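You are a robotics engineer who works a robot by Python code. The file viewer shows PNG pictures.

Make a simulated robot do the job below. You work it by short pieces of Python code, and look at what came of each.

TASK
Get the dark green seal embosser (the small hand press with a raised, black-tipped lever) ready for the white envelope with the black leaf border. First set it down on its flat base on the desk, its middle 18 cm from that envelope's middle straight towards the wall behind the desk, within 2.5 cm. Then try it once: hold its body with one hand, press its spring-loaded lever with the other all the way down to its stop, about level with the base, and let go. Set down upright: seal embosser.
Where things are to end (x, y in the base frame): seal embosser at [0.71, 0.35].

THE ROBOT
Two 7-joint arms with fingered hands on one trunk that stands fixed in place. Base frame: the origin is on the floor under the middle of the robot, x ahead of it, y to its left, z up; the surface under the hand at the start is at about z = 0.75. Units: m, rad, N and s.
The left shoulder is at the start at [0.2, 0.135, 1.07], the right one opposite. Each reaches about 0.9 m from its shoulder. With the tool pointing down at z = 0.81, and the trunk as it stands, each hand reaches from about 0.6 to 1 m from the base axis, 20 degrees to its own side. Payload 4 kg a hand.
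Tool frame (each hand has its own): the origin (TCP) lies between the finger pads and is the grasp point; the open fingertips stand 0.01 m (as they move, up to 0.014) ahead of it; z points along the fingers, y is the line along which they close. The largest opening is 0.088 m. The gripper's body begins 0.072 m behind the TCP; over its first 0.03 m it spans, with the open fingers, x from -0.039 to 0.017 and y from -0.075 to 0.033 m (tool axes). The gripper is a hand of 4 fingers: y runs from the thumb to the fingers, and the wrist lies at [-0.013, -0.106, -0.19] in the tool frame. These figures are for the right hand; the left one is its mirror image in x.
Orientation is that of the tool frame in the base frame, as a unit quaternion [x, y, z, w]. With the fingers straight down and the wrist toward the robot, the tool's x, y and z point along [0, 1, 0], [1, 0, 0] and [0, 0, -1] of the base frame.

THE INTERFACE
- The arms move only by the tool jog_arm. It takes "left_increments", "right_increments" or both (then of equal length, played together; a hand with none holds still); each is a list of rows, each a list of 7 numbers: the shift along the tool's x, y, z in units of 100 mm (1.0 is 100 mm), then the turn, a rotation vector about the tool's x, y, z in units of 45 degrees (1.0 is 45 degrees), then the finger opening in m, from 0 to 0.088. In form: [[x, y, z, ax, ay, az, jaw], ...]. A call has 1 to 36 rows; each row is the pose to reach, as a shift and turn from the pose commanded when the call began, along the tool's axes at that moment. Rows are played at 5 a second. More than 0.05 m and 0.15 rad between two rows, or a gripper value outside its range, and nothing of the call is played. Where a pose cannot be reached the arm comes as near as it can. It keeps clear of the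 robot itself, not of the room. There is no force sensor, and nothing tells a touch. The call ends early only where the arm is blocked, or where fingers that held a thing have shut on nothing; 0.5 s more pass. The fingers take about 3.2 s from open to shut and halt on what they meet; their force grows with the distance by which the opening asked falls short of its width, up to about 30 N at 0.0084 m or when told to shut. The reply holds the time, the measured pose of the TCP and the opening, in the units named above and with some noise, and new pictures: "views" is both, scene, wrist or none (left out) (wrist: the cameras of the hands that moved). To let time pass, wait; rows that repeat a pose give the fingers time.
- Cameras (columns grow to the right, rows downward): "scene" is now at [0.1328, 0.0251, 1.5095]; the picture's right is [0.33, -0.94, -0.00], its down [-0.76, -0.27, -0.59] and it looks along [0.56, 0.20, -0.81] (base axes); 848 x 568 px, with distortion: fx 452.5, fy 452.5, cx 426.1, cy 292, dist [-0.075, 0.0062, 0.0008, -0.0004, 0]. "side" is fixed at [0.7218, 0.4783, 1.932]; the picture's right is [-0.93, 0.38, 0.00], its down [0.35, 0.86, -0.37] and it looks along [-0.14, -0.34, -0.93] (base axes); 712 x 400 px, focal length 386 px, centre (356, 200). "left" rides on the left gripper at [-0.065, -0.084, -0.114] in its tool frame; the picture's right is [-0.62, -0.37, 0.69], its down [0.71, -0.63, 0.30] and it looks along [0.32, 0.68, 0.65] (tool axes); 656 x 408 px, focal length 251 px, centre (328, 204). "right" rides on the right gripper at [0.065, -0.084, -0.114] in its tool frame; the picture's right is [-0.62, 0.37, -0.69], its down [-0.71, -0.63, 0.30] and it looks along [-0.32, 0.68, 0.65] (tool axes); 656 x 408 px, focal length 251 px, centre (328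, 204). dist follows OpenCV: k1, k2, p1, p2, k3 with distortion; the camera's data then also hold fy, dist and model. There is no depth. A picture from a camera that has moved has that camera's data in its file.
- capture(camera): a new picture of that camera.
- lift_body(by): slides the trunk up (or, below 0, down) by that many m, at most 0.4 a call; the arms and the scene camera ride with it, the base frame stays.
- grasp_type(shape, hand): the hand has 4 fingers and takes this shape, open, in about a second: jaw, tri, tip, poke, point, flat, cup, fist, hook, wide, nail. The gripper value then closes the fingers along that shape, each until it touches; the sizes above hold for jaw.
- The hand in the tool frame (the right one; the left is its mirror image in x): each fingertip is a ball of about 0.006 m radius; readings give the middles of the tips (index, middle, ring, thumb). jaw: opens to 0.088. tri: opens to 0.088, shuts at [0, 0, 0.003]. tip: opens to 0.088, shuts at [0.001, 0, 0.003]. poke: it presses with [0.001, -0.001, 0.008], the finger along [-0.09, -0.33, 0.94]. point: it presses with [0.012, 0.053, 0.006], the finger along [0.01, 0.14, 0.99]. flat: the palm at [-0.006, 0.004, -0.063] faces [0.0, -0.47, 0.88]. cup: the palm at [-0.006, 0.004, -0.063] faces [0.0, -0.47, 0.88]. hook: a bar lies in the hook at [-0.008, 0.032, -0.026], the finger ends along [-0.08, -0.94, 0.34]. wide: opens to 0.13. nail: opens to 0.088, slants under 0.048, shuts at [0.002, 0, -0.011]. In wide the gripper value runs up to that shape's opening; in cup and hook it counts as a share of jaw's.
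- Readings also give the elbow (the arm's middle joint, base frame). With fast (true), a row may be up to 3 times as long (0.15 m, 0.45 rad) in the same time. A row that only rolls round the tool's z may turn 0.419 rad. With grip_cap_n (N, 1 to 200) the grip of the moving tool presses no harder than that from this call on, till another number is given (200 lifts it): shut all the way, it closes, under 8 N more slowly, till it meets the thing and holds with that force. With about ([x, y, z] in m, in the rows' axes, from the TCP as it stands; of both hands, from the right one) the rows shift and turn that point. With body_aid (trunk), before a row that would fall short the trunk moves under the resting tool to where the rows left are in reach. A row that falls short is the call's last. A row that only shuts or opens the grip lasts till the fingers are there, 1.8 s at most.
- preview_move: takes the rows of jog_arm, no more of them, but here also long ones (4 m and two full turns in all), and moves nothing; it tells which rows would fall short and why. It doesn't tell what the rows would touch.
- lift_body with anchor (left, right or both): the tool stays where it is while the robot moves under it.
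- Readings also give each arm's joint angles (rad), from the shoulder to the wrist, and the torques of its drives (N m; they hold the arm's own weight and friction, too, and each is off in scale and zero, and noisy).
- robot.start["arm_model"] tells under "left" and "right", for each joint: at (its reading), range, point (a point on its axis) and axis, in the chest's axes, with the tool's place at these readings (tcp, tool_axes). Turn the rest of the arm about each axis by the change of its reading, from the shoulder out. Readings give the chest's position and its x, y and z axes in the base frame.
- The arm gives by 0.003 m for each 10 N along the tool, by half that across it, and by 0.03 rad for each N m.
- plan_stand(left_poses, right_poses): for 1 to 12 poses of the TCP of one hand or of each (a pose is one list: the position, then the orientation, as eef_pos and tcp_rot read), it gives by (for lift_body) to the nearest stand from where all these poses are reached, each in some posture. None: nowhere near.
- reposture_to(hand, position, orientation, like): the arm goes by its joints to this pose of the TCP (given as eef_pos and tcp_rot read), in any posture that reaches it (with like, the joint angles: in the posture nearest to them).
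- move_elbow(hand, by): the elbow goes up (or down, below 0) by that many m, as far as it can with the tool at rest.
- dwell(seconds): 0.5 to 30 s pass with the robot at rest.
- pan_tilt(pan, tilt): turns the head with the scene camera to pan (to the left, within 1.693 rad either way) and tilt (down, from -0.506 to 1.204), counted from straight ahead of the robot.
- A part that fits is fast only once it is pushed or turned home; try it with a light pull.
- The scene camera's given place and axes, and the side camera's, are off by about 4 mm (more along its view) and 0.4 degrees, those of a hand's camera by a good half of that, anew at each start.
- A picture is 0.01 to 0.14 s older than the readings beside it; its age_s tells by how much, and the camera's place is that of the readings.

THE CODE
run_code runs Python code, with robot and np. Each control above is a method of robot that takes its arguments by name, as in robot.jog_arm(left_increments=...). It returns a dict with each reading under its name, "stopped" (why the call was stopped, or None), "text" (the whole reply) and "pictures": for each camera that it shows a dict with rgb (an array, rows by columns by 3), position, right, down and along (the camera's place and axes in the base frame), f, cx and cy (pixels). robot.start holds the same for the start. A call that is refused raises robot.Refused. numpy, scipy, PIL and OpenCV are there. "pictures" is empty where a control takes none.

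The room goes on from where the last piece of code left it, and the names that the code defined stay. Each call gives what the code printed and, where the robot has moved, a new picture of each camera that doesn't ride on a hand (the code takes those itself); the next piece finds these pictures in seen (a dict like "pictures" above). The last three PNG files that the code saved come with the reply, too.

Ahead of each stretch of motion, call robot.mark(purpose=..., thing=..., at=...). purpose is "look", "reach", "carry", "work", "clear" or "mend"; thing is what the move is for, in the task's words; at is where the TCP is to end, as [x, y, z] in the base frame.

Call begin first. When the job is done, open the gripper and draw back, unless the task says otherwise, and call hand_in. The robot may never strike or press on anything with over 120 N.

Request:
begin()

```text
The code runs in /workdir/runs/start0.
time_s: 0.0
left_eef_pos: [0.6134, 0.1771, 1.0448]
left_tcp_rot: [0.707, 0.707, 0.0, -0.001]
left_grip_width: 0.0876
left_shape: jaw
left_fingertips: [[-0.005, 0.0495, 0.0023], [0.0097, 0.0498, 0.0031], [0.0229, 0.0499, -0.0002], [0.0003, -0.0499, 0.0008]]
left_joint angles: [0.052, 0.045, -0.129, 2.283, 0.581, 0.208, -0.714]
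left_joint torques: [0.25, -7.46, -0.09, -5.32, 0.12, -0.33, -0.02]
left_elbow: [0.2526, 0.1418, 1.4265]
right_eef_pos: [0.4693, -0.3132, 1.0584]
right_tcp_rot: [0.708, 0.707, -0.001, 0.0]
right_grip_width: 0.0878
right_shape: jaw
right_fingertips: [[0.0057, 0.0488, 0.0023], [-0.0086, 0.0498, 0.002], [-0.0229, 0.0498, -0.0002], [0.0007, -0.0496, 0.0008]]
right_joint angles: [0.38, -0.155, -0.442, 2.433, 0.834, 0.545, -1.494]
right_joint torques: [-0.16, -4.53, 0.14, -5.56, 0.31, 0.02, 0.04]
right_elbow: [0.1712, -0.1393, 1.4332]
trunk travel left (down, up): [-0.525, 0.245]
chest position: [0.2025, -0.0007, 1.0698]
chest axes: [[1.0, -0.0002, -0.0011], [0.0002, 1.0, 0.0001], [0.0011, -0.0001, 1.0]]
head pan, tilt: [0.34, 0.937]
at 0 s; pictures: scene, side
```

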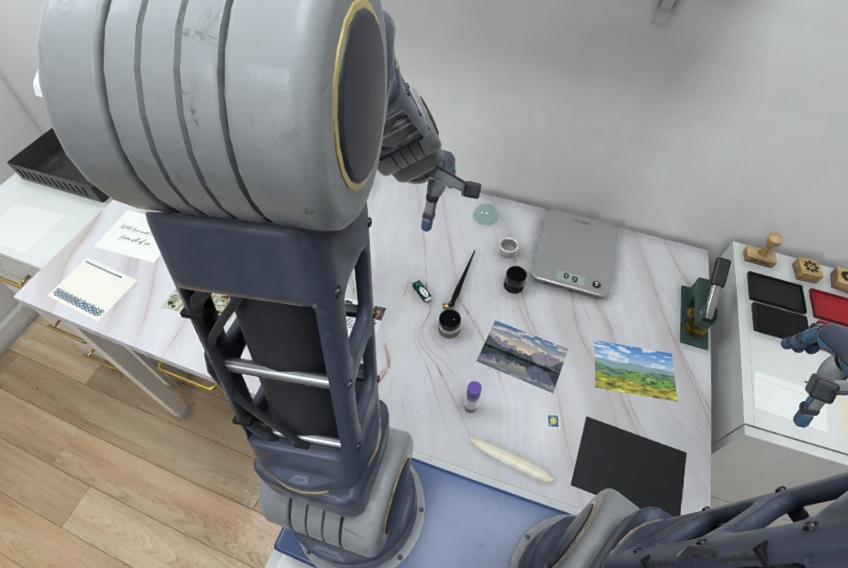

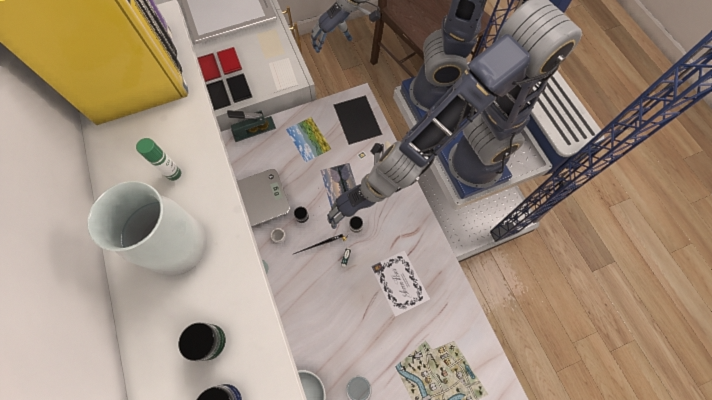

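```python
import cv2, json
from PIL import Image
from scipy.spatial.transform import Rotation as R
S=robot.start
print(S.keys())
for k,v in S['pictures'].items():
    print(k,{a:b for a,b in v.items() if a!='rgb'})
print(json.dumps(S['arm_model'],default=lambda o:np.array(o).tolist()))
def crop(pic,box,scale,name):
    im=Image.fromarray(pic['rgb'] if isinstance(pic,dict) else pic).crop(box)
    im=im.resize((int(im.width*scale),int(im.height*scale)),Image.BICUBIC); im.save(name)
crop(S['pictures']['scene'],(640,230,780,370),7,'a.png')
crop(S['pictures']['side'],(205,85,305,165),10,'b.png')
crop(S['pictures']['side'],(200,60,520,400),3.2,'c.png')
```

```text
dict_keys(['stopped', 'text', 'time_s', 'left_eef_pos', 'left_tcp_rot', 'left_grip_width', 'left_shape', 'left_fingertips', 'left_joint angles', 'left_joint torques', 'left_elbow', 'right_eef_pos', 'right_tcp_rot', 'right_grip_width', 'right_shape', 'right_fingertips', 'right_joint angles', 'right_joint torques', 'right_elbow', 'trunk travel left (down, up)', 'chest position', 'chest axes', 'head pan, tilt', 'pictures', 'arm_model'])
scene {'position': array([0.1328, 0.0251, 1.5095]), 'right': array([ 3.335e-01, -9.428e-01, -4.000e-04]), 'down': array([-0.7607, -0.2688, -0.5908]), 'along': array([ 0.5569,  0.1973, -0.8068]), 'f': 452.5, 'cx': 426.1, 'cy': 292.0, 'fy': 452.5, 'dist': array([-0.075 ,  0.0062,  0.0008, -0.0004,  0.    ]), 'model': 'radial', 'age_s': 0.047}
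right {'position': array([ 0.386 , -0.2475,  1.1707]), 'right': array([ 0.3689, -0.6209,  0.6916]), 'down': array([-0.6319, -0.7133, -0.3033]), 'along': array([ 0.6816, -0.3251, -0.6555]), 'f': 251.1, 'cx': 328.0, 'cy': 204.0, 'age_s': 0.028}
left {'position': array([0.5306, 0.1127, 1.1595]), 'right': array([-0.3692, -0.62  , -0.6923]), 'down': array([-0.6304,  0.7144, -0.3037]), 'along': array([ 0.6829,  0.3244, -0.6546]), 'f': 251.1, 'cx': 328.0, 'cy': 204.0, 'age_s': 0.036}
side {'position': array([0.7218, 0.4783, 1.932 ]), 'right': array([-0.9263,  0.3767,  0.    ]), 'down': array([ 0.3502,  0.8612, -0.3685]), 'along': array([-0.1388, -0.3414, -0.9296]), 'f': 385.9, 'cx': 356.0, 'cy': 200.0, 'age_s': 0.027}
{"left": {"at": [0.05271, 0.04608, -0.12898, 2.28307, 0.58102, 0.20804, -0.71314], "range": [[-2.16421, 2.16421], [-1.46608, 2.05949], [-2.56563, 2.56563], [0.03491, 2.56563], [-2.86234, 2.86234], [-2.00713, 2.00713], [-3.00197, 3.00197]], "point": [[-0.001, 0.1351, -0.1495], [-0.0012, 0.1351, 0.0005], [0.0037, 0.1353, 0.1085], [0.0514, 0.1426, 0.3589], [0.1494, 0.1609, 0.3156], [0.3047, 0.1902, 0.1663], [0.3469, 0.1902, 0.1105]], "axis": [[-0.0011, 0.0001, 1.0], [-0.0526, 0.9986, -0.0001], [-0.0449, -0.0025, -0.999], [-0.1804, 0.9836, 0.0057], [-0.7144, -0.135, 0.6866], [-0.5219, 0.7564, -0.3943], [-0.6027, 0.0002, 0.798]], "slides": [false, false, false, false, false, false, false], "tcp": [0.4108, 0.1776, -0.0234], "tool_axes": [[0.0002, 1.0, -0.0001], [1.0, -0.0002, 0.0011], [0.0011, -0.0001, -1.0]]}, "right": {"at": [0.38101, -0.15603, -0.44104, 2.43369, 0.83392, 0.54489, -1.4933], "range": [[-2.16421, 2.16421], [-1.46608, 2.05949], [-2.56563, 2.56563], [0.03491, 2.56563], [-2.86234, 2.86234], [-2.00713, 2.00713], [-3.00197, 3.00197]], "point": [[-0.001, -0.1349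, -0.1495], [-0.0012, -0.1349, 0.0005], [-0.0169, -0.1287, 0.1073], [-0.0287, -0.141, 0.3617], [0.0425, -0.2131, 0.3221], [0.1612, -0.3255, 0.179], [0.2034, -0.3256, 0.1231]], "axis": [[0.0011, -0.0001, -1.0], [0.3719, 0.9283, 0.0003], [-0.1453, 0.0579, 0.9877], [0.7276, 0.6827, 0.0671], [0.5463, -0.5176, -0.6586], [0.7962, 0.0768, 0.6001], [0.602, -0.001, -0.7985]], "slides": [false, false, false, false, false, false, false], "tcp": [0.2672, -0.3131, -0.0108], "tool_axes": [[0.0011, 1.0, -0.0004], [1.0, -0.0011, 0.0002], [0.0002, -0.0004, -1.0]]}}
at 0 s; pictures: a.png, b.png, c.png
```

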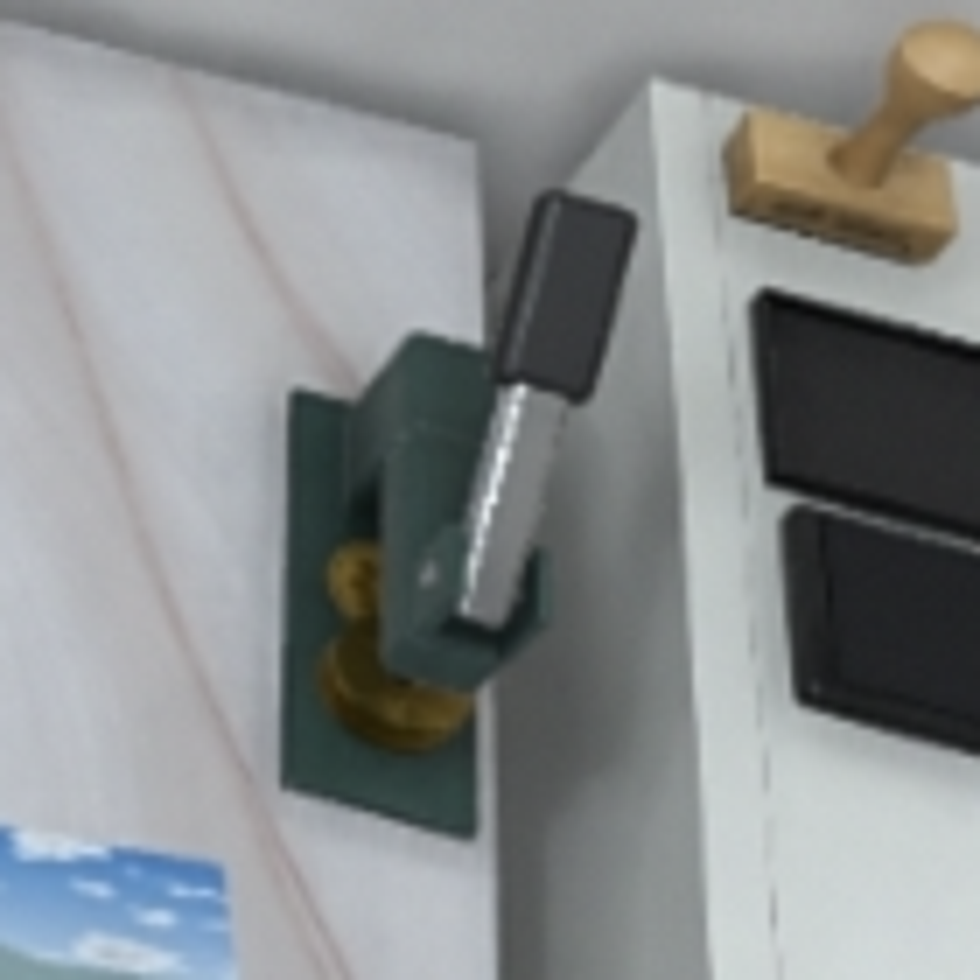

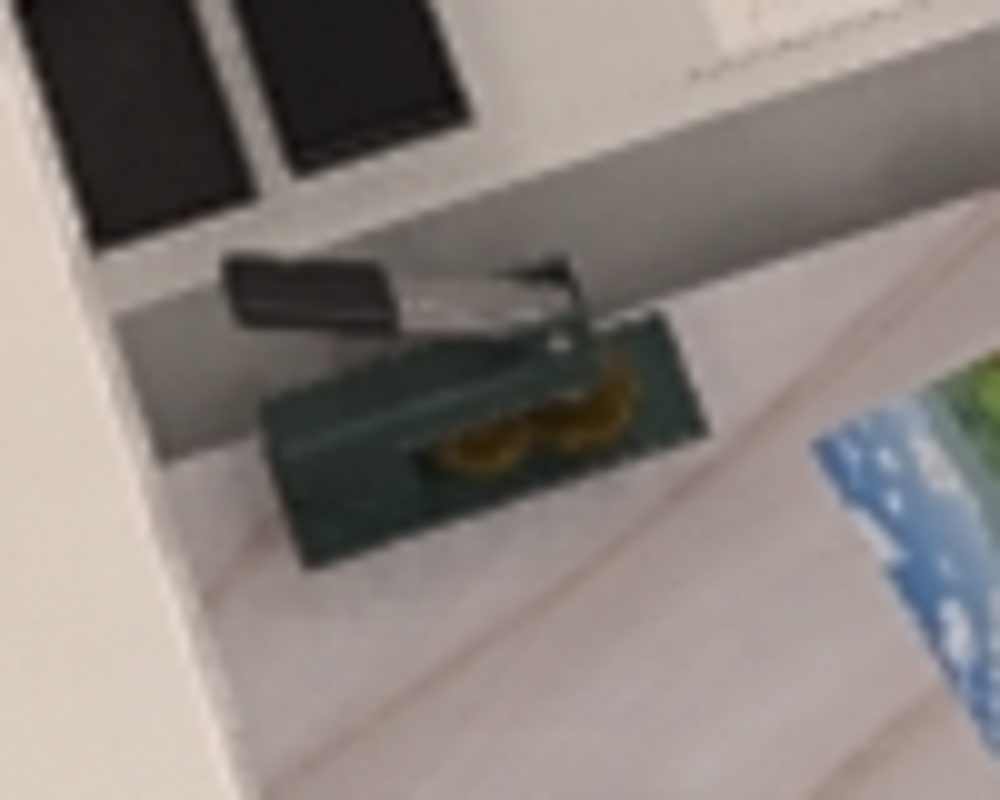

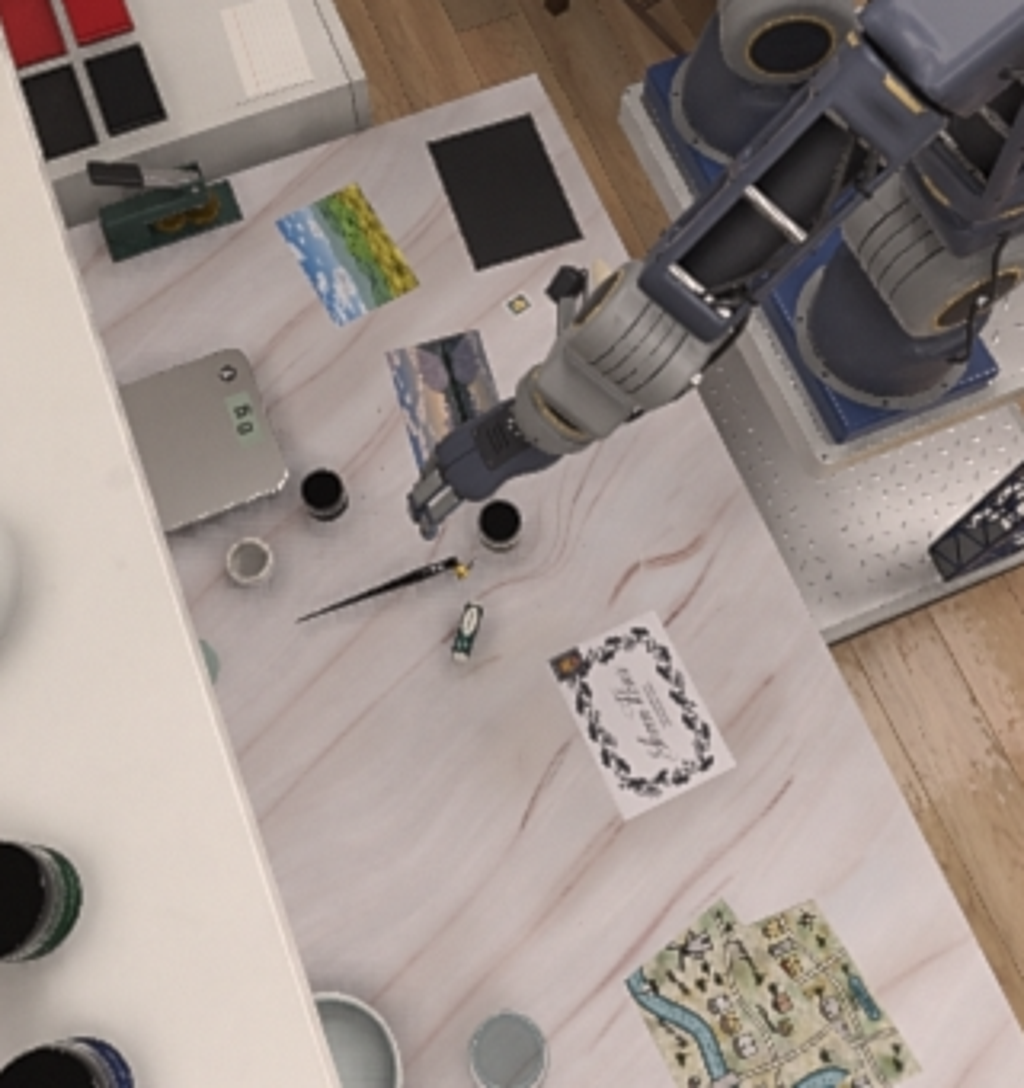

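```python
def ray(p,u,v):
    fy=p.get('fy',p['f'])
    if 'dist' in p:
        K=np.array([[p['f'],0,p['cx']],[0,fy,p['cy']],[0,0,1]])
        x,y=cv2.undistortPoints(np.array([[[u,v]]],float),K,np.array(p['dist'],float))[0,0]
    else:
        x,y=(u-p['cx'])/p['f'],(v-p['cy'])/fy
    d=np.array(p['right'])*x+np.array(p['down'])*y+np.array(p['along'])
    return np.array(p['position']),d/np.linalg.norm(d)
def onz(p,u,v,z=0.75):
    o,d=ray(p,u,v); return o+d*(z-o[2])/d[2]
def proj(p,X):
    X=np.atleast_2d(np.array(X,float))-np.array(p['position'])
    c=np.stack([X@p['right'],X@p['down'],X@p['along']],1)
    x,y=c[:,0]/c[:,2],c[:,1]/c[:,2]
    if 'dist' in p:
        k1,k2,p1,p2,k3=p['dist']; r2=x*x+y*y; s=1+k1*r2+k2*r2*r2
        x,y=x*s+2*p1*x*y+p2*(r2+2*x*x), y*s+p1*(r2+2*y*y)+2*p2*x*y
    return np.stack([p['f']*x+p['cx'],p.get('fy',p['f'])*y+p['cy']],1)
def tri(*obs):
    A=np.zeros((3,3));b=np.zeros(3);rs=[]
    for p,u,v in obs:
        o,d=ray(p,u,v);M=np.eye(3)-np.outer(d,d);A+=M;b+=M@o;rs.append((o,M))
    X=np.linalg.solve(A,b)
    return X,[float(np.linalg.norm(M@(X-o))) for o,M in rs]
np.set_printoptions(precision=4,suppress=True,linewidth=150)
P=S['pictures']
crop(P['right'],(0,0,656,408),2,'a.png')
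crop(P['left'],(0,0,656,408),2,'b.png')
sc=lambda x,y:(P['scene'],640+x/7-.5,230+y/7-.5)
sd=lambda x,y:(P['side'],205+x/10-.5,85+y/10-.5)
for n,a,b in [('base front left',(282,785),(708,432)),('base front right',(475,835),(663,312)),('base back left',(292,390),(305,568)),('pivot',(430,573),(560,343)),('col top back left',(413,333),(275,452)),('lever tip left',(545,192),(232,292)),('lever tip right',(637,213),(225,258)),('desk corner',(475,142),(160,465))]:
    print(n,tri(sc(*a),sd(*b)))
sd2=lambda x,y:(P['side'],200+x/3.2-.5,60+y/3.2-.5)
env=[onz(*sd2(*q)) for q in [(546,657),(654,611),(736,765),(627,820)]]
print(np.array(env),np.mean(env,0))
print('front edge',onz(*sd2(535,73)),onz(*sd2(1022,1005)))
print('back edge',onz(P['scene'],707,250),onz(P['scene'],500,197))
```

```text
base front left (array([ 0.7054, -0.3037,  0.7621]), [0.0073586542971693855, 0.007358654297169277])
base front right (array([ 0.7054, -0.3562,  0.7637]), [0.007116786427800945, 0.007116786427800779])
base back left (array([ 0.8514, -0.3041,  0.7625]), [0.007029537511650564, 0.007029537511650713])
pivot (array([ 0.7421, -0.3158,  0.8221]), [0.006739632232589833, 0.006739632232589932])
col top back left (array([ 0.8437, -0.3202,  0.8072]), [0.007589478142558158, 0.007589478142558304])
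lever tip left (array([ 0.8313, -0.322 ,  0.8865]), [0.010646514577414024, 0.010646514577414038])
lever tip right (array([ 0.8315, -0.3433,  0.8836]), [0.00605043656686911, 0.006050436566869171])
desk corner (array([ 0.8775, -0.3109,  0.8474]), [0.0008885405512081703, 0.0008885405512081689])
[[0.586  0.2602 0.75  ]
 [0.4704 0.2582 0.75  ]
 [0.4611 0.4209 0.75  ]
 [0.5759 0.4276 0.75  ]] [0.5234 0.3417 0.75  ]
front edge [ 0.3295 -0.3803  0.75  ] [0.3201 0.6994 0.75  ]
back edge [ 0.987  -0.3606  0.75  ] [0.9929 0.1355 0.75  ]
at 0 s; pictures: a.png, b.png
```

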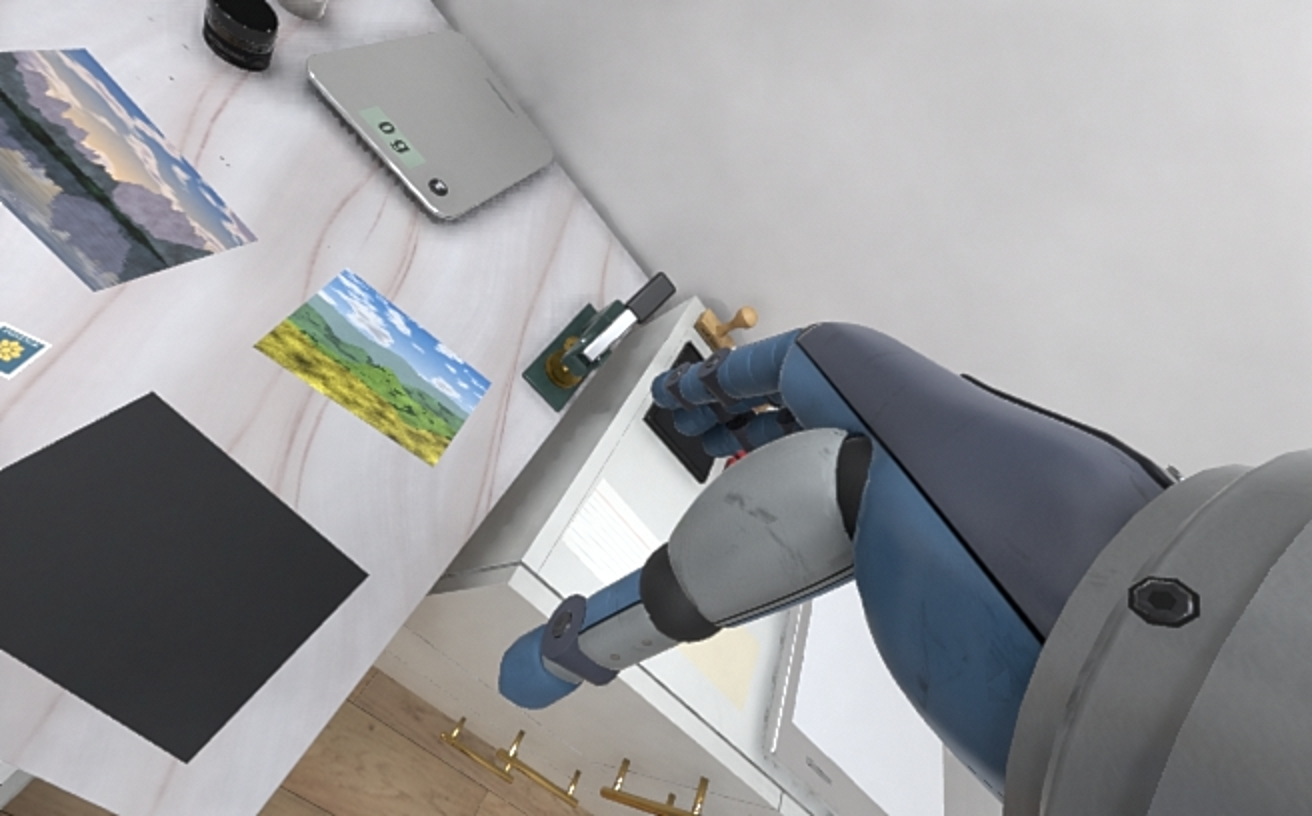

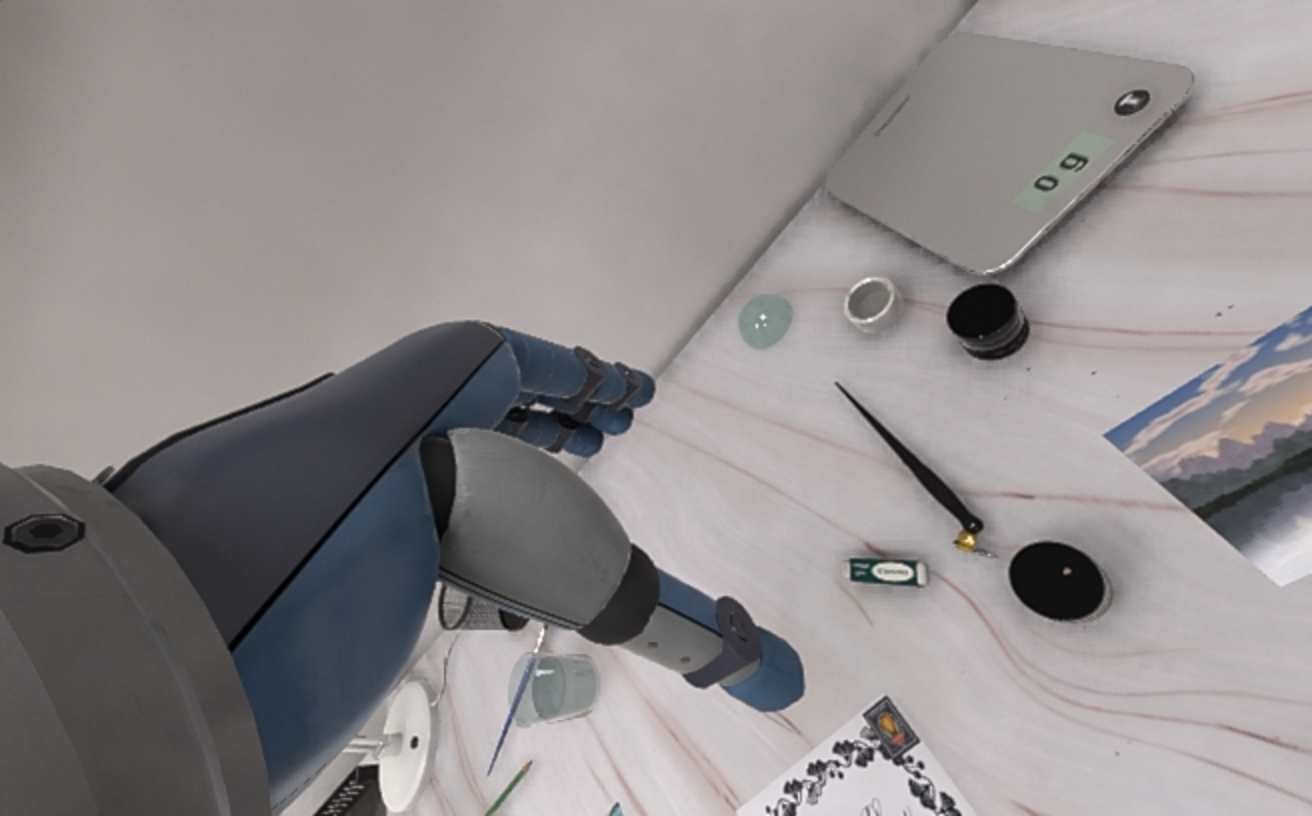

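```python
def cap(cam,n=4):
    ps=[robot.capture(camera=cam) for i in range(n)]
    global last
    pp=[r['pictures'][cam] for r in ps]
    p=dict(pp[-1]); p['rgb']=np.mean([q['rgb'].astype(float) for q in pp],0).round().astype(np.uint8)
    for k in ['position','right','down','along']: p[k]=np.mean([q[k] for q in pp],0)
    last=ps[-1]
    return p
R0=cap('right',6);C0=cap('scene',6);D0=cap('side',6);L0=cap('left',4)
print(last['text'])
def crop(pic,box,scale,name,gamma=1.0,pts=None,lines=None):
    a=pic['rgb']
    a=(255*(a/255.)**gamma).astype(np.uint8)
    im=Image.fromarray(a).crop(box)
    im=np.array(im.resize((int(im.width*scale),int(im.height*scale)),Image.LANCZOS))
    f=lambda X:((proj(pic,X)+.5-np.array(box[:2]))*scale)
    if pts is not None:
        for q in f(pts): cv2.circle(im,(int(q[0]),int(q[1])),3,(255,0,0),-1)
    if lines is not None:
        for l in lines:
            q=f(l); cv2.line(im,tuple(q[0].astype(int).tolist()),tuple(q[1].astype(int).tolist()),(255,0,255),1,cv2.LINE_AA)
    Image.fromarray(im).save(name)
crop(R0,(250,125,360,215),10,'a.png',0.65)
crop(C0,(660,240,760,360),9,'b.png',0.65)
crop(D0,(215,100,285,150),15,'c.png',0.6)
```

```text
taken
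at 0 s; pictures: a.png, b.png, c.png
```

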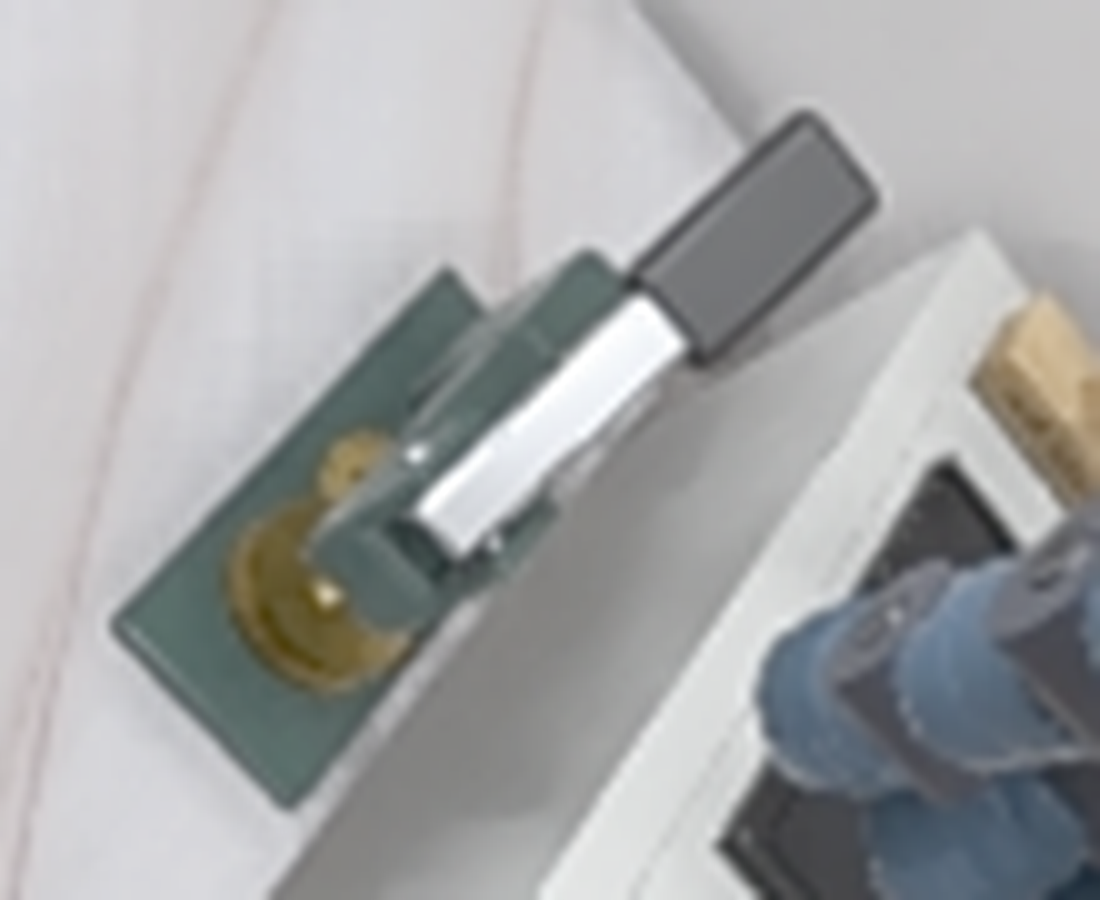

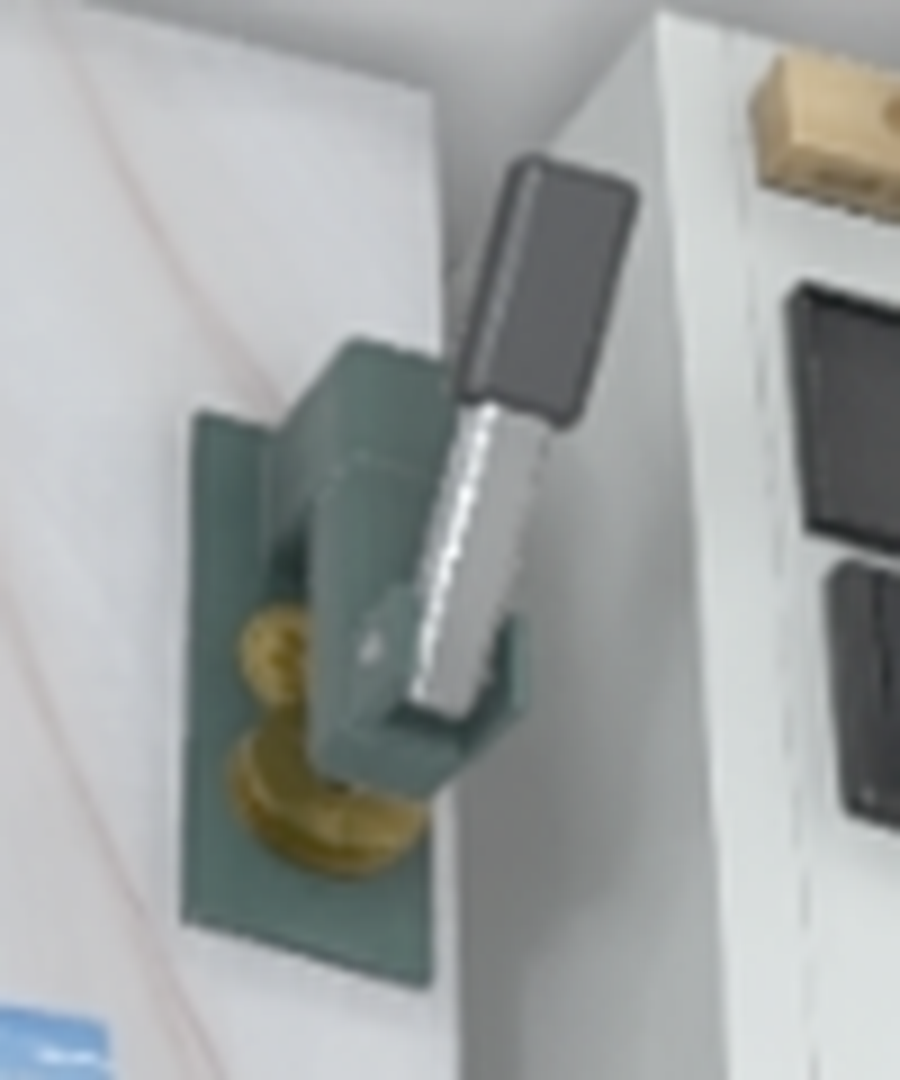

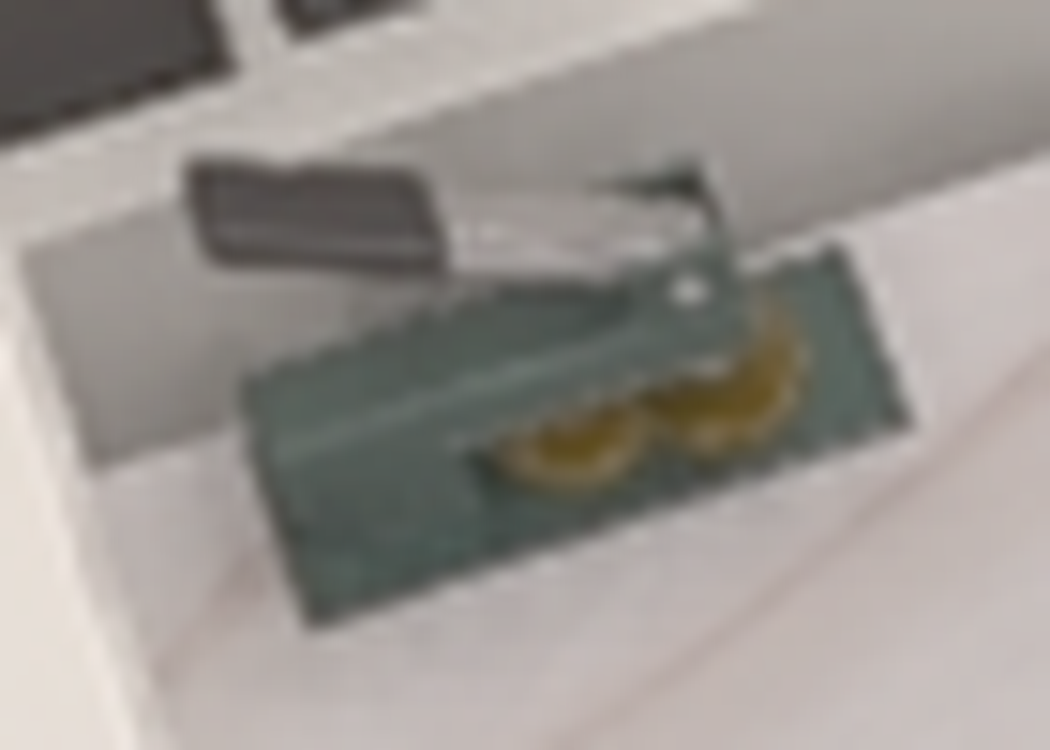

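```python
from scipy.optimize import least_squares
def ortho(p,x0,x1,y0,y1,res=0.001,z=0.75):
    xs=np.arange(x1,x0,-res);ys=np.arange(y1,y0,-res)
    X,Y=np.meshgrid(xs,ys,indexing='ij')
    uv=proj(p,np.stack([X.ravel(),Y.ravel(),np.full(X.size,z)],1)).reshape(*X.shape,2).astype(np.float32)
    return cv2.remap(p['rgb'],uv[...,0],uv[...,1],cv2.INTER_CUBIC)
for p,n in [(C0,'a'),(D0,'b')]:
    Image.fromarray(ortho(p,0.3,1.05,-0.45,0.85)).save(n+'.png')
a=ortho(R0,0.3,1.05,-0.45,0.85);b=ortho(L0,0.3,1.05,-0.45,0.85)
a[:,:820]=b[:,:820]
Image.fromarray(a).save('c.png')
```

```text
at 0 s; pictures: a.png, b.png, c.png
```

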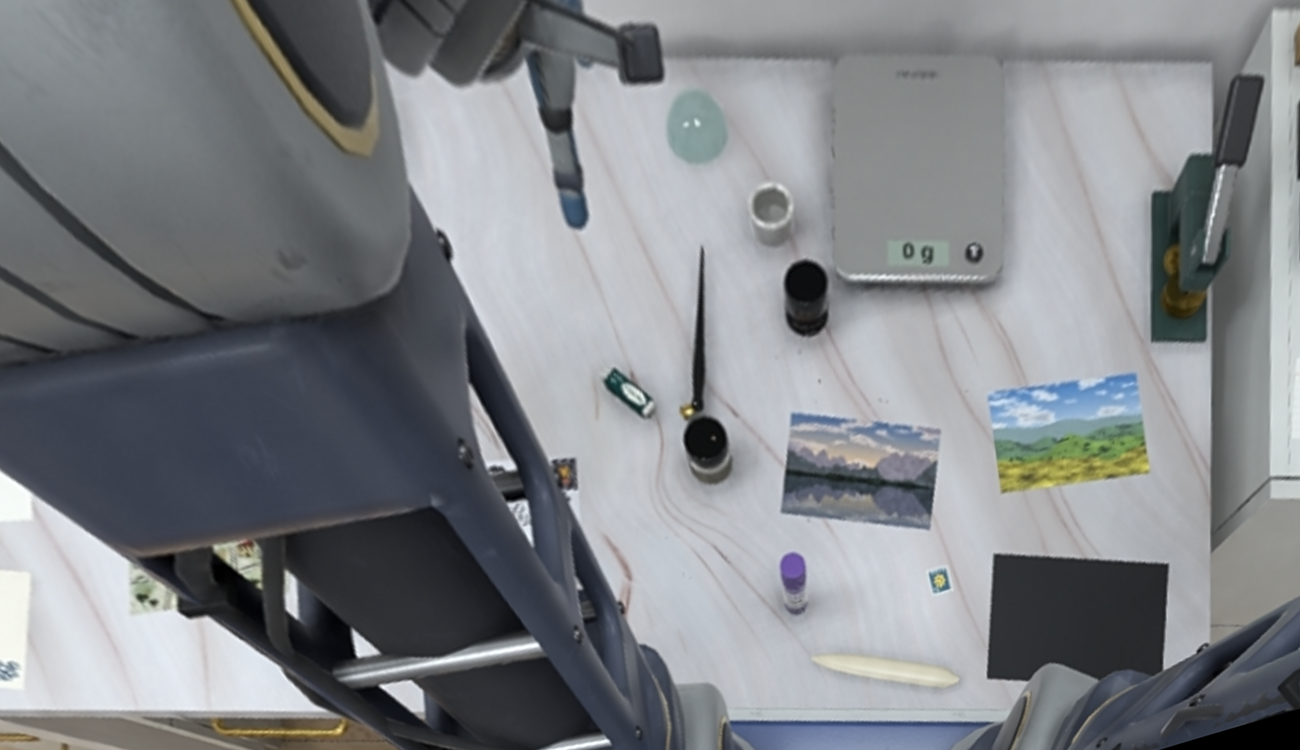

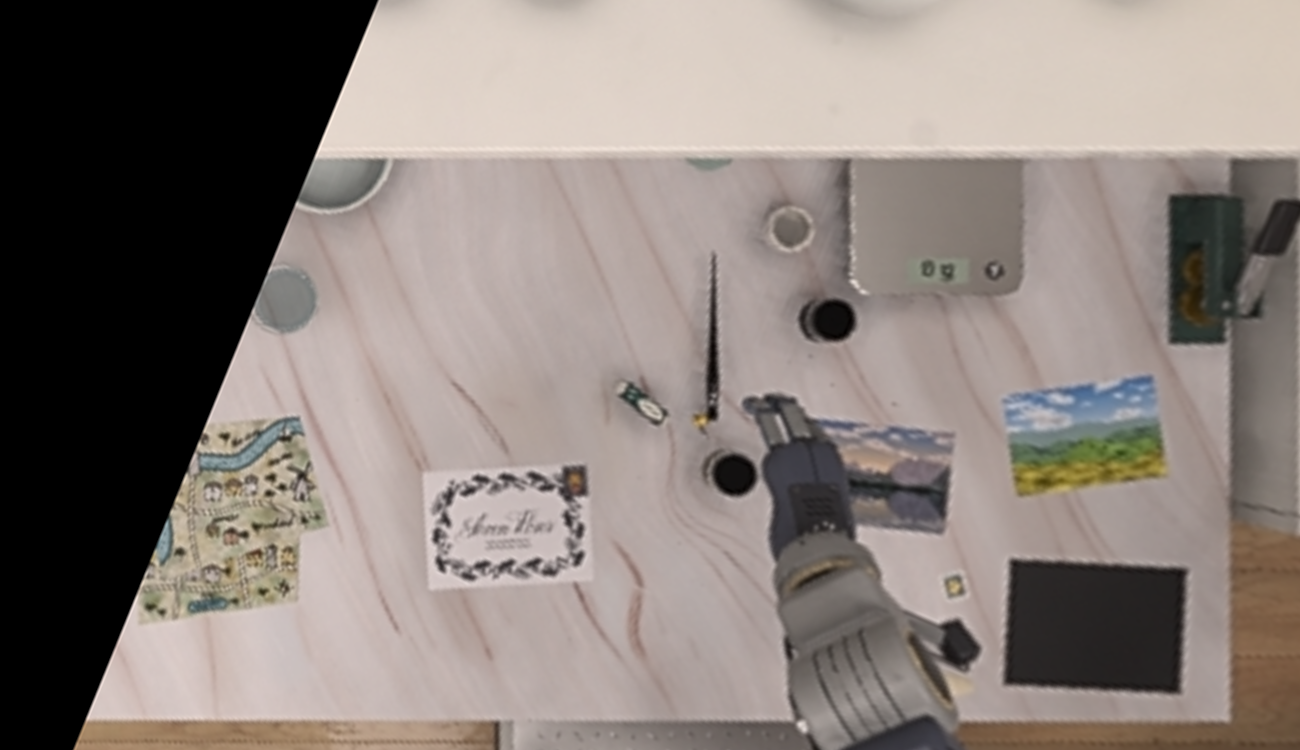

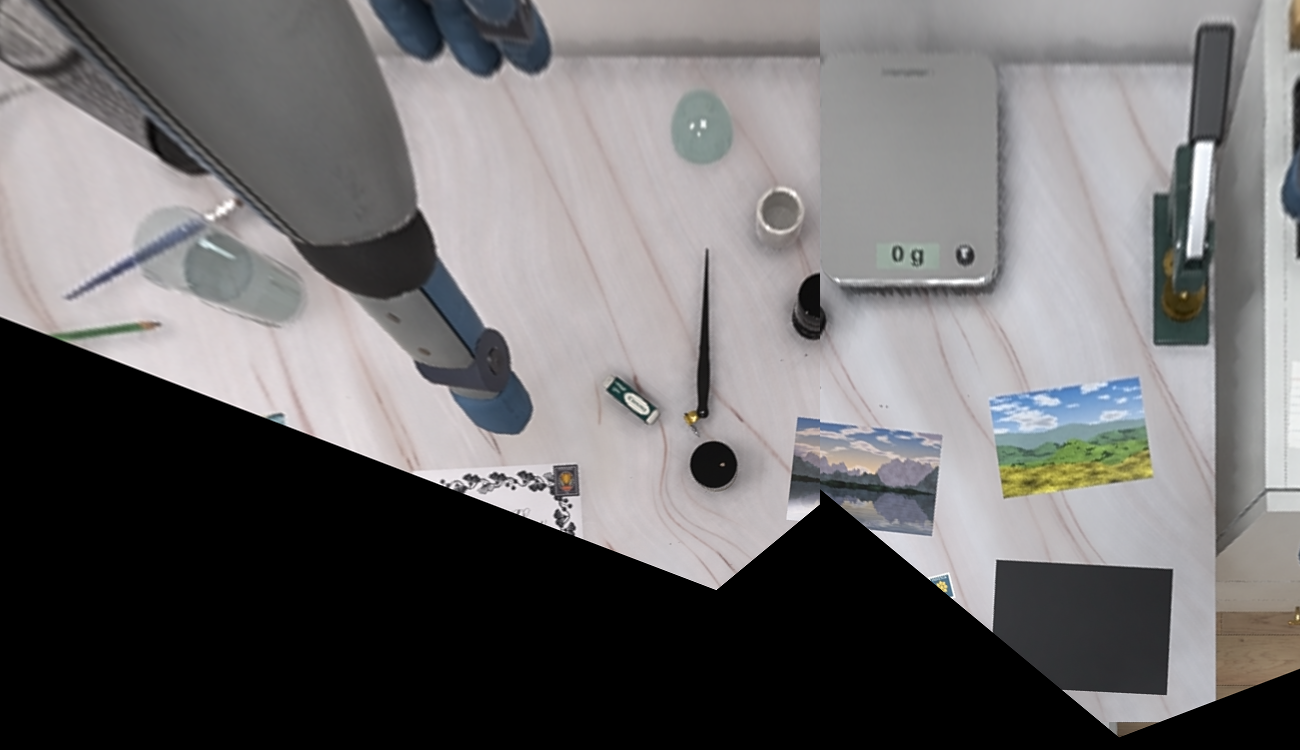

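```python
cams={'C':C0,'D':D0,'R':R0,'L':L0}
o2=lambda c,u,v:proj(cams[c],[1.05-v*.001,0.85-u*.001,0.75])[0]
obs=[{'C':(988,391),'D':(1003,395),'R':(989,396)},
{'C':(1136,373),'D':(1152,375),'R':(1139,377)},
{'C':(1151,473),'D':(1168,477),'R':(1154,478)},
{'C':(1002,493),'D':(1017,497),'R':(1004,499)},
{'C':(994,554),'D':(1010,559),'R':(996,560)},
{'C':(1169,564),'D':(1188,567),'R':(1173,569)},
{'D':(1181,693),'R':(1167,695)},
{'C':(941,429),'D':(955,432),'R':(942,434)},
{'C':(930,529),'D':(945,534),'R':(932,536)},
{'C':(791,412),'L':(797,417)},
{'C':(577,457),'D':(585,465),'L':(578,464)},
{'C':(578,489),'D':(587,497),'L':(580,496)},
]
def adj(p,x):
    q=dict(p);Rm=R.from_rotvec(x[3:6]).as_matrix()
    q['position']=p['position']+x[:3]
    for k in ['right','down','along']: q[k]=Rm@p[k]
    return q
names='CDRL'
def res(x):
    r=[];cc={}
    for i,c in enumerate(names):
        s=1 if c in 'CD' else .6
        cc[c]=adj(cams[c],x[6*i:6*i+6]); r+=list(x[6*i:6*i+3]/(.004*s))+list(x[6*i+3:6*i+6]/(.006*s))
    z=0.75+x[24];r.append(x[24]/.005)
    for j,o in enumerate(obs):
        X=[x[25+2*j],x[26+2*j],z]
        for c,uv in o.items(): r+=list((proj(cc[c],X)[0]-o2(c,*uv))/.5)
    return np.array(r)
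x0=np.zeros(25+2*len(obs))
for j,o in enumerate(obs):
    u,v=list(o.values())[0];x0[25+2*j:27+2*j]=[1.05-v*.001,.85-u*.001]
s=least_squares(res,x0);print(s.cost,s.x[:24].reshape(4,6),s.x[24])
corr={c:s.x[6*i:6*i+6] for i,c in enumerate(names)}
Cc,Dc,Rc,Lc=[adj(cams[c],corr[c]) for c in names]
r_=lambda x,y:(Rc,250+x/10-.5,125+y/10-.5)
c_=lambda x,y:(Cc,660+x/9-.5,240+y/9-.5)
d_=lambda x,y:(Dc,215+x/15-.5,100+y/15-.5)
for n,o in [('base FL',[r_(112,628),c_(183,918),d_(912,425)]),('base FR',[r_(290,808),c_(432,985),d_(840,243)]),('base BL',[r_(447,265),c_(196,410),d_(308,625)]),
 ('pivot',[r_(415,454),c_(371,650),d_(688,289)]),('col top BL',[r_(585,248),c_(352,337),d_(272,455)]),('col top FL',[r_(520,325),c_(345,457),d_(455,395)]),
 ('lever tip L',[r_(808,110),c_(530,157),d_(205,225)]),('lever tip R',[r_(880,200),c_(638,185),d_(185,160)]),
 ('black start L',[r_(635,280),c_(478,392),d_(438,240)]),('black start R',[r_(707,362),c_(582,418),d_(420,173)]),
 ('arm front bottom L',[r_(302,555),c_(310,765),d_(748,340)]),('arm front bottom R',[r_(385,635),c_(425,800)]),
 ('cheek top FR',[r_(505,575),c_(525,710),d_(697,162)]),
 ('cab back corner',[r_(980,228),c_(658,10)]),
 ('cab front corner',[(Rc,261,281),(Cc,744,425),(Dc,311,85)]),
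 ]:
    X,e=tri(*o);print(n,X,np.round(e,4))
env=[onz(Dc,*sd2(*q)[1:]) for q in [(546,657),(654,611),(736,765),(627,820)]];print(np.mean(env,0))
```

```text
7.009474184278391 [[-0.0046 -0.0019  0.0055 -0.0027  0.0024  0.0028]
 [-0.0001 -0.0006 -0.0036  0.0051 -0.0004 -0.0042]
 [ 0.0013 -0.0004  0.0003  0.     -0.001  -0.0013]
 [ 0.0004  0.0013 -0.0018  0.0009 -0.0001  0.0003]] 0.003451461366574213
base FL [ 0.7044 -0.3045  0.7556] [0.0003 0.0009 0.0009]
base FR [ 0.7042 -0.3571  0.7573] [0.0011 0.0003 0.0013]
base BL [ 0.8494 -0.3036  0.7589] [0.0005 0.0011 0.0014]
pivot [ 0.7406 -0.3162  0.8167] [0.0002 0.0009 0.0011]
col top BL [ 0.8399 -0.3182  0.8042] [0.0017 0.0006 0.0016]
col top FL [ 0.798  -0.3152  0.8096] [0.0013 0.0018 0.0006]
lever tip L [ 0.8288 -0.3203  0.882 ] [0.0026 0.0012 0.0038]
lever tip R [ 0.8295 -0.3427  0.8805] [0.0006 0.0002 0.0007]
black start L [ 0.7862 -0.3215  0.8527] [0.0022 0.0003 0.0025]
black start R [ 0.7857 -0.3423  0.8529] [0.0008 0.0006 0.0002]
arm front bottom L [ 0.732  -0.3194  0.7839] [0.0018 0.0015 0.0027]
arm front bottom R [ 0.7298 -0.3416  0.786 ] [0.0001 0.0001]
cheek top FR [ 0.7289 -0.3434  0.8245] [0.0003 0.0004 0.0001]
cab back corner [ 0.9801 -0.3963  0.8012] [0.0002 0.0002]
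cab front corner [ 0.5358 -0.3926  0.8079] [0.0037 0.0012 0.0027]
[0.5239 0.3485 0.75  ]
at 0 s; pictures: none, as the robot has not moved
```

```python
AM=S['arm_model'];chest=np.array(S['chest position'])
def fk(h,q,pts=False):
    m=AM[h];T=np.eye(4);ps=[]
    for i in range(7):
        a=np.array(m['axis'][i]);p=np.array(m['point'][i])
        ps.append(T[:3,:3]@p+T[:3,3]+chest)
        Rm=R.from_rotvec(a*(q[i]-m['at'][i])).as_matrix();Ti=np.eye(4);Ti[:3,:3]=Rm;Ti[:3,3]=p-Rm@p;T=T@Ti
    pos=T[:3,:3]@np.array(m['tcp'])+T[:3,3]+chest;Rt=T[:3,:3]@np.array(m['tool_axes']).T
    return (pos,Rt,np.array(ps)) if pts else (pos,Rt)
def ik(h,pos,Rt,q0):
    rg=np.array(AM[h]['range']);q0=np.clip(q0,rg[:,0]+1e-3,rg[:,1]-1e-3)
    def f(q):
        p,r=fk(h,q);return np.r_[(p-pos)*10,R.from_matrix(r@Rt.T).as_rotvec()*2,(q-q0)*.02]
    s=least_squares(f,q0,bounds=(rg[:,0],rg[:,1]));return s.x,np.linalg.norm(s.fun[:6])
Rdown=np.array([[0,1,0],[1,0,0],[0,0,-1.]]).T
def ori(yaw,tilt=0,roll=0):
    # yaw about base z from the start orientation; tilt: fingers lean toward +x; roll: fingers lean toward +y
    return R.from_euler('y',-tilt,degrees=True).as_matrix()@R.from_euler('x',roll,degrees=True).as_matrix()@R.from_euler('z',yaw,degrees=True).as_matrix()@Rdown
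from scipy.spatial.transform import Slerp
def chain(h,q,wps,n=8):
    p0,R0_=fk(h,q)
    for p,r in wps:
        sl=Slerp([0,1],R.from_matrix([R0_,r]))
        for t in np.linspace(0,1,n+1)[1:]:
            q,e=ik(h,p0+(np.array(p)-p0)*t,sl(t).as_matrix(),q)
        ps=fk(h,q,True)[2]
        print(h,p,q,round(e,4),'elbow',ps[3],'wrist',ps[5]);p0,R0_=np.array(p),r
    return q
print(ori(90,30))
qr=chain('right',np.array(AM['right']['at']),[([.72,-.33,.90],ori(90,30)),([.782,-.33,.796],ori(90,30)),([.782,-.32,.90],ori(90,30)),([.715,.35,.90],ori(90,30)),([.715,.35,.796],ori(90,30)),([.75,.35,.89],ori(90,0)),([.765,.35,.83],ori(90,0))])
ql=chain('left',np.array(AM['left']['at']),[([.58,.52,1.0],ori(-30,20)),([.62,.35,.87],ori(-90,35)),([.68,.35,.80],ori(-90,35))])
```

```text
[[-0.866  0.     0.5  ]
 [ 0.     1.     0.   ]
 [-0.5    0.    -0.866]]
right [0.72, -0.33, 0.9] [ 0.6624  0.8297  0.0857  1.5967  0.9396  0.9937 -3.002 ] 0.0004 elbow [ 0.4323 -0.3119  1.2866] wrist [ 0.636  -0.4359  1.0707]
right [0.782, -0.33, 0.796] [ 0.6012  1.1508  0.1001  1.2831  0.9404  0.9468 -2.977 ] 0.0 elbow [ 0.487  -0.3272  1.1839] wrist [ 0.698  -0.4359  0.9667]
right [0.782, -0.32, 0.9] [ 0.5767  0.9358  0.0805  1.3629  0.91    1.0242 -2.848 ] 0.0 elbow [ 0.4643 -0.3032  1.2547] wrist [ 0.698  -0.4259  1.0707]
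right [0.715, 0.35, 0.9] [-0.2813  1.0861  0.7936  1.3874  1.5659 -0.2948 -3.002 ] 0.0254 elbow [ 0.5118 -0.0184  1.2156] wrist [0.6281 0.2433 1.069 ]
right [0.715, 0.35, 0.796] [-0.2919  1.3044  0.7911  1.3221  1.127  -0.285  -2.6938] 0.0001 elbow [ 0.5332 -0.0084  1.1404] wrist [0.631  0.2441 0.9667]
right [0.75, 0.35, 0.89] [-0.1007  1.3744  1.2438  1.2832  1.5711 -0.575  -3.002 ] 0.7671 elbow [ 0.5517 -0.065   1.1294] wrist [0.6651 0.2281 1.0608]
right [0.765, 0.35, 0.83] [-0.1516  1.4114  1.0836  1.2206  1.571  -0.4226 -3.002 ] 0.7916 elbow [ 0.5508 -0.0492  1.1108] wrist [0.6746 0.2267 1.0009]
left [0.58, 0.52, 1.0] [ 0.8953  0.6581 -0.2791  1.6685  1.2756  1.2306 -2.4362] 0.0001 elbow [0.3486 0.3347 1.3338] wrist [0.4348 0.5838 1.1492]
left [0.62, 0.35, 0.87] [ 1.3196  0.9265  0.7147  1.9073  0.494   0.6557 -3.002 ] 0.0001 elbow [0.3005 0.4237 1.2645] wrist [0.5214 0.4558 1.0327]
left [0.68, 0.35, 0.8] [ 1.154   1.1385  0.6501  1.6831  0.4646  0.6176 -2.9873] 0.0 elbow [0.3593 0.4358 1.1947] wrist [0.5814 0.4558 0.9627]
at 0 s; pictures: none, as the robot has not moved
```

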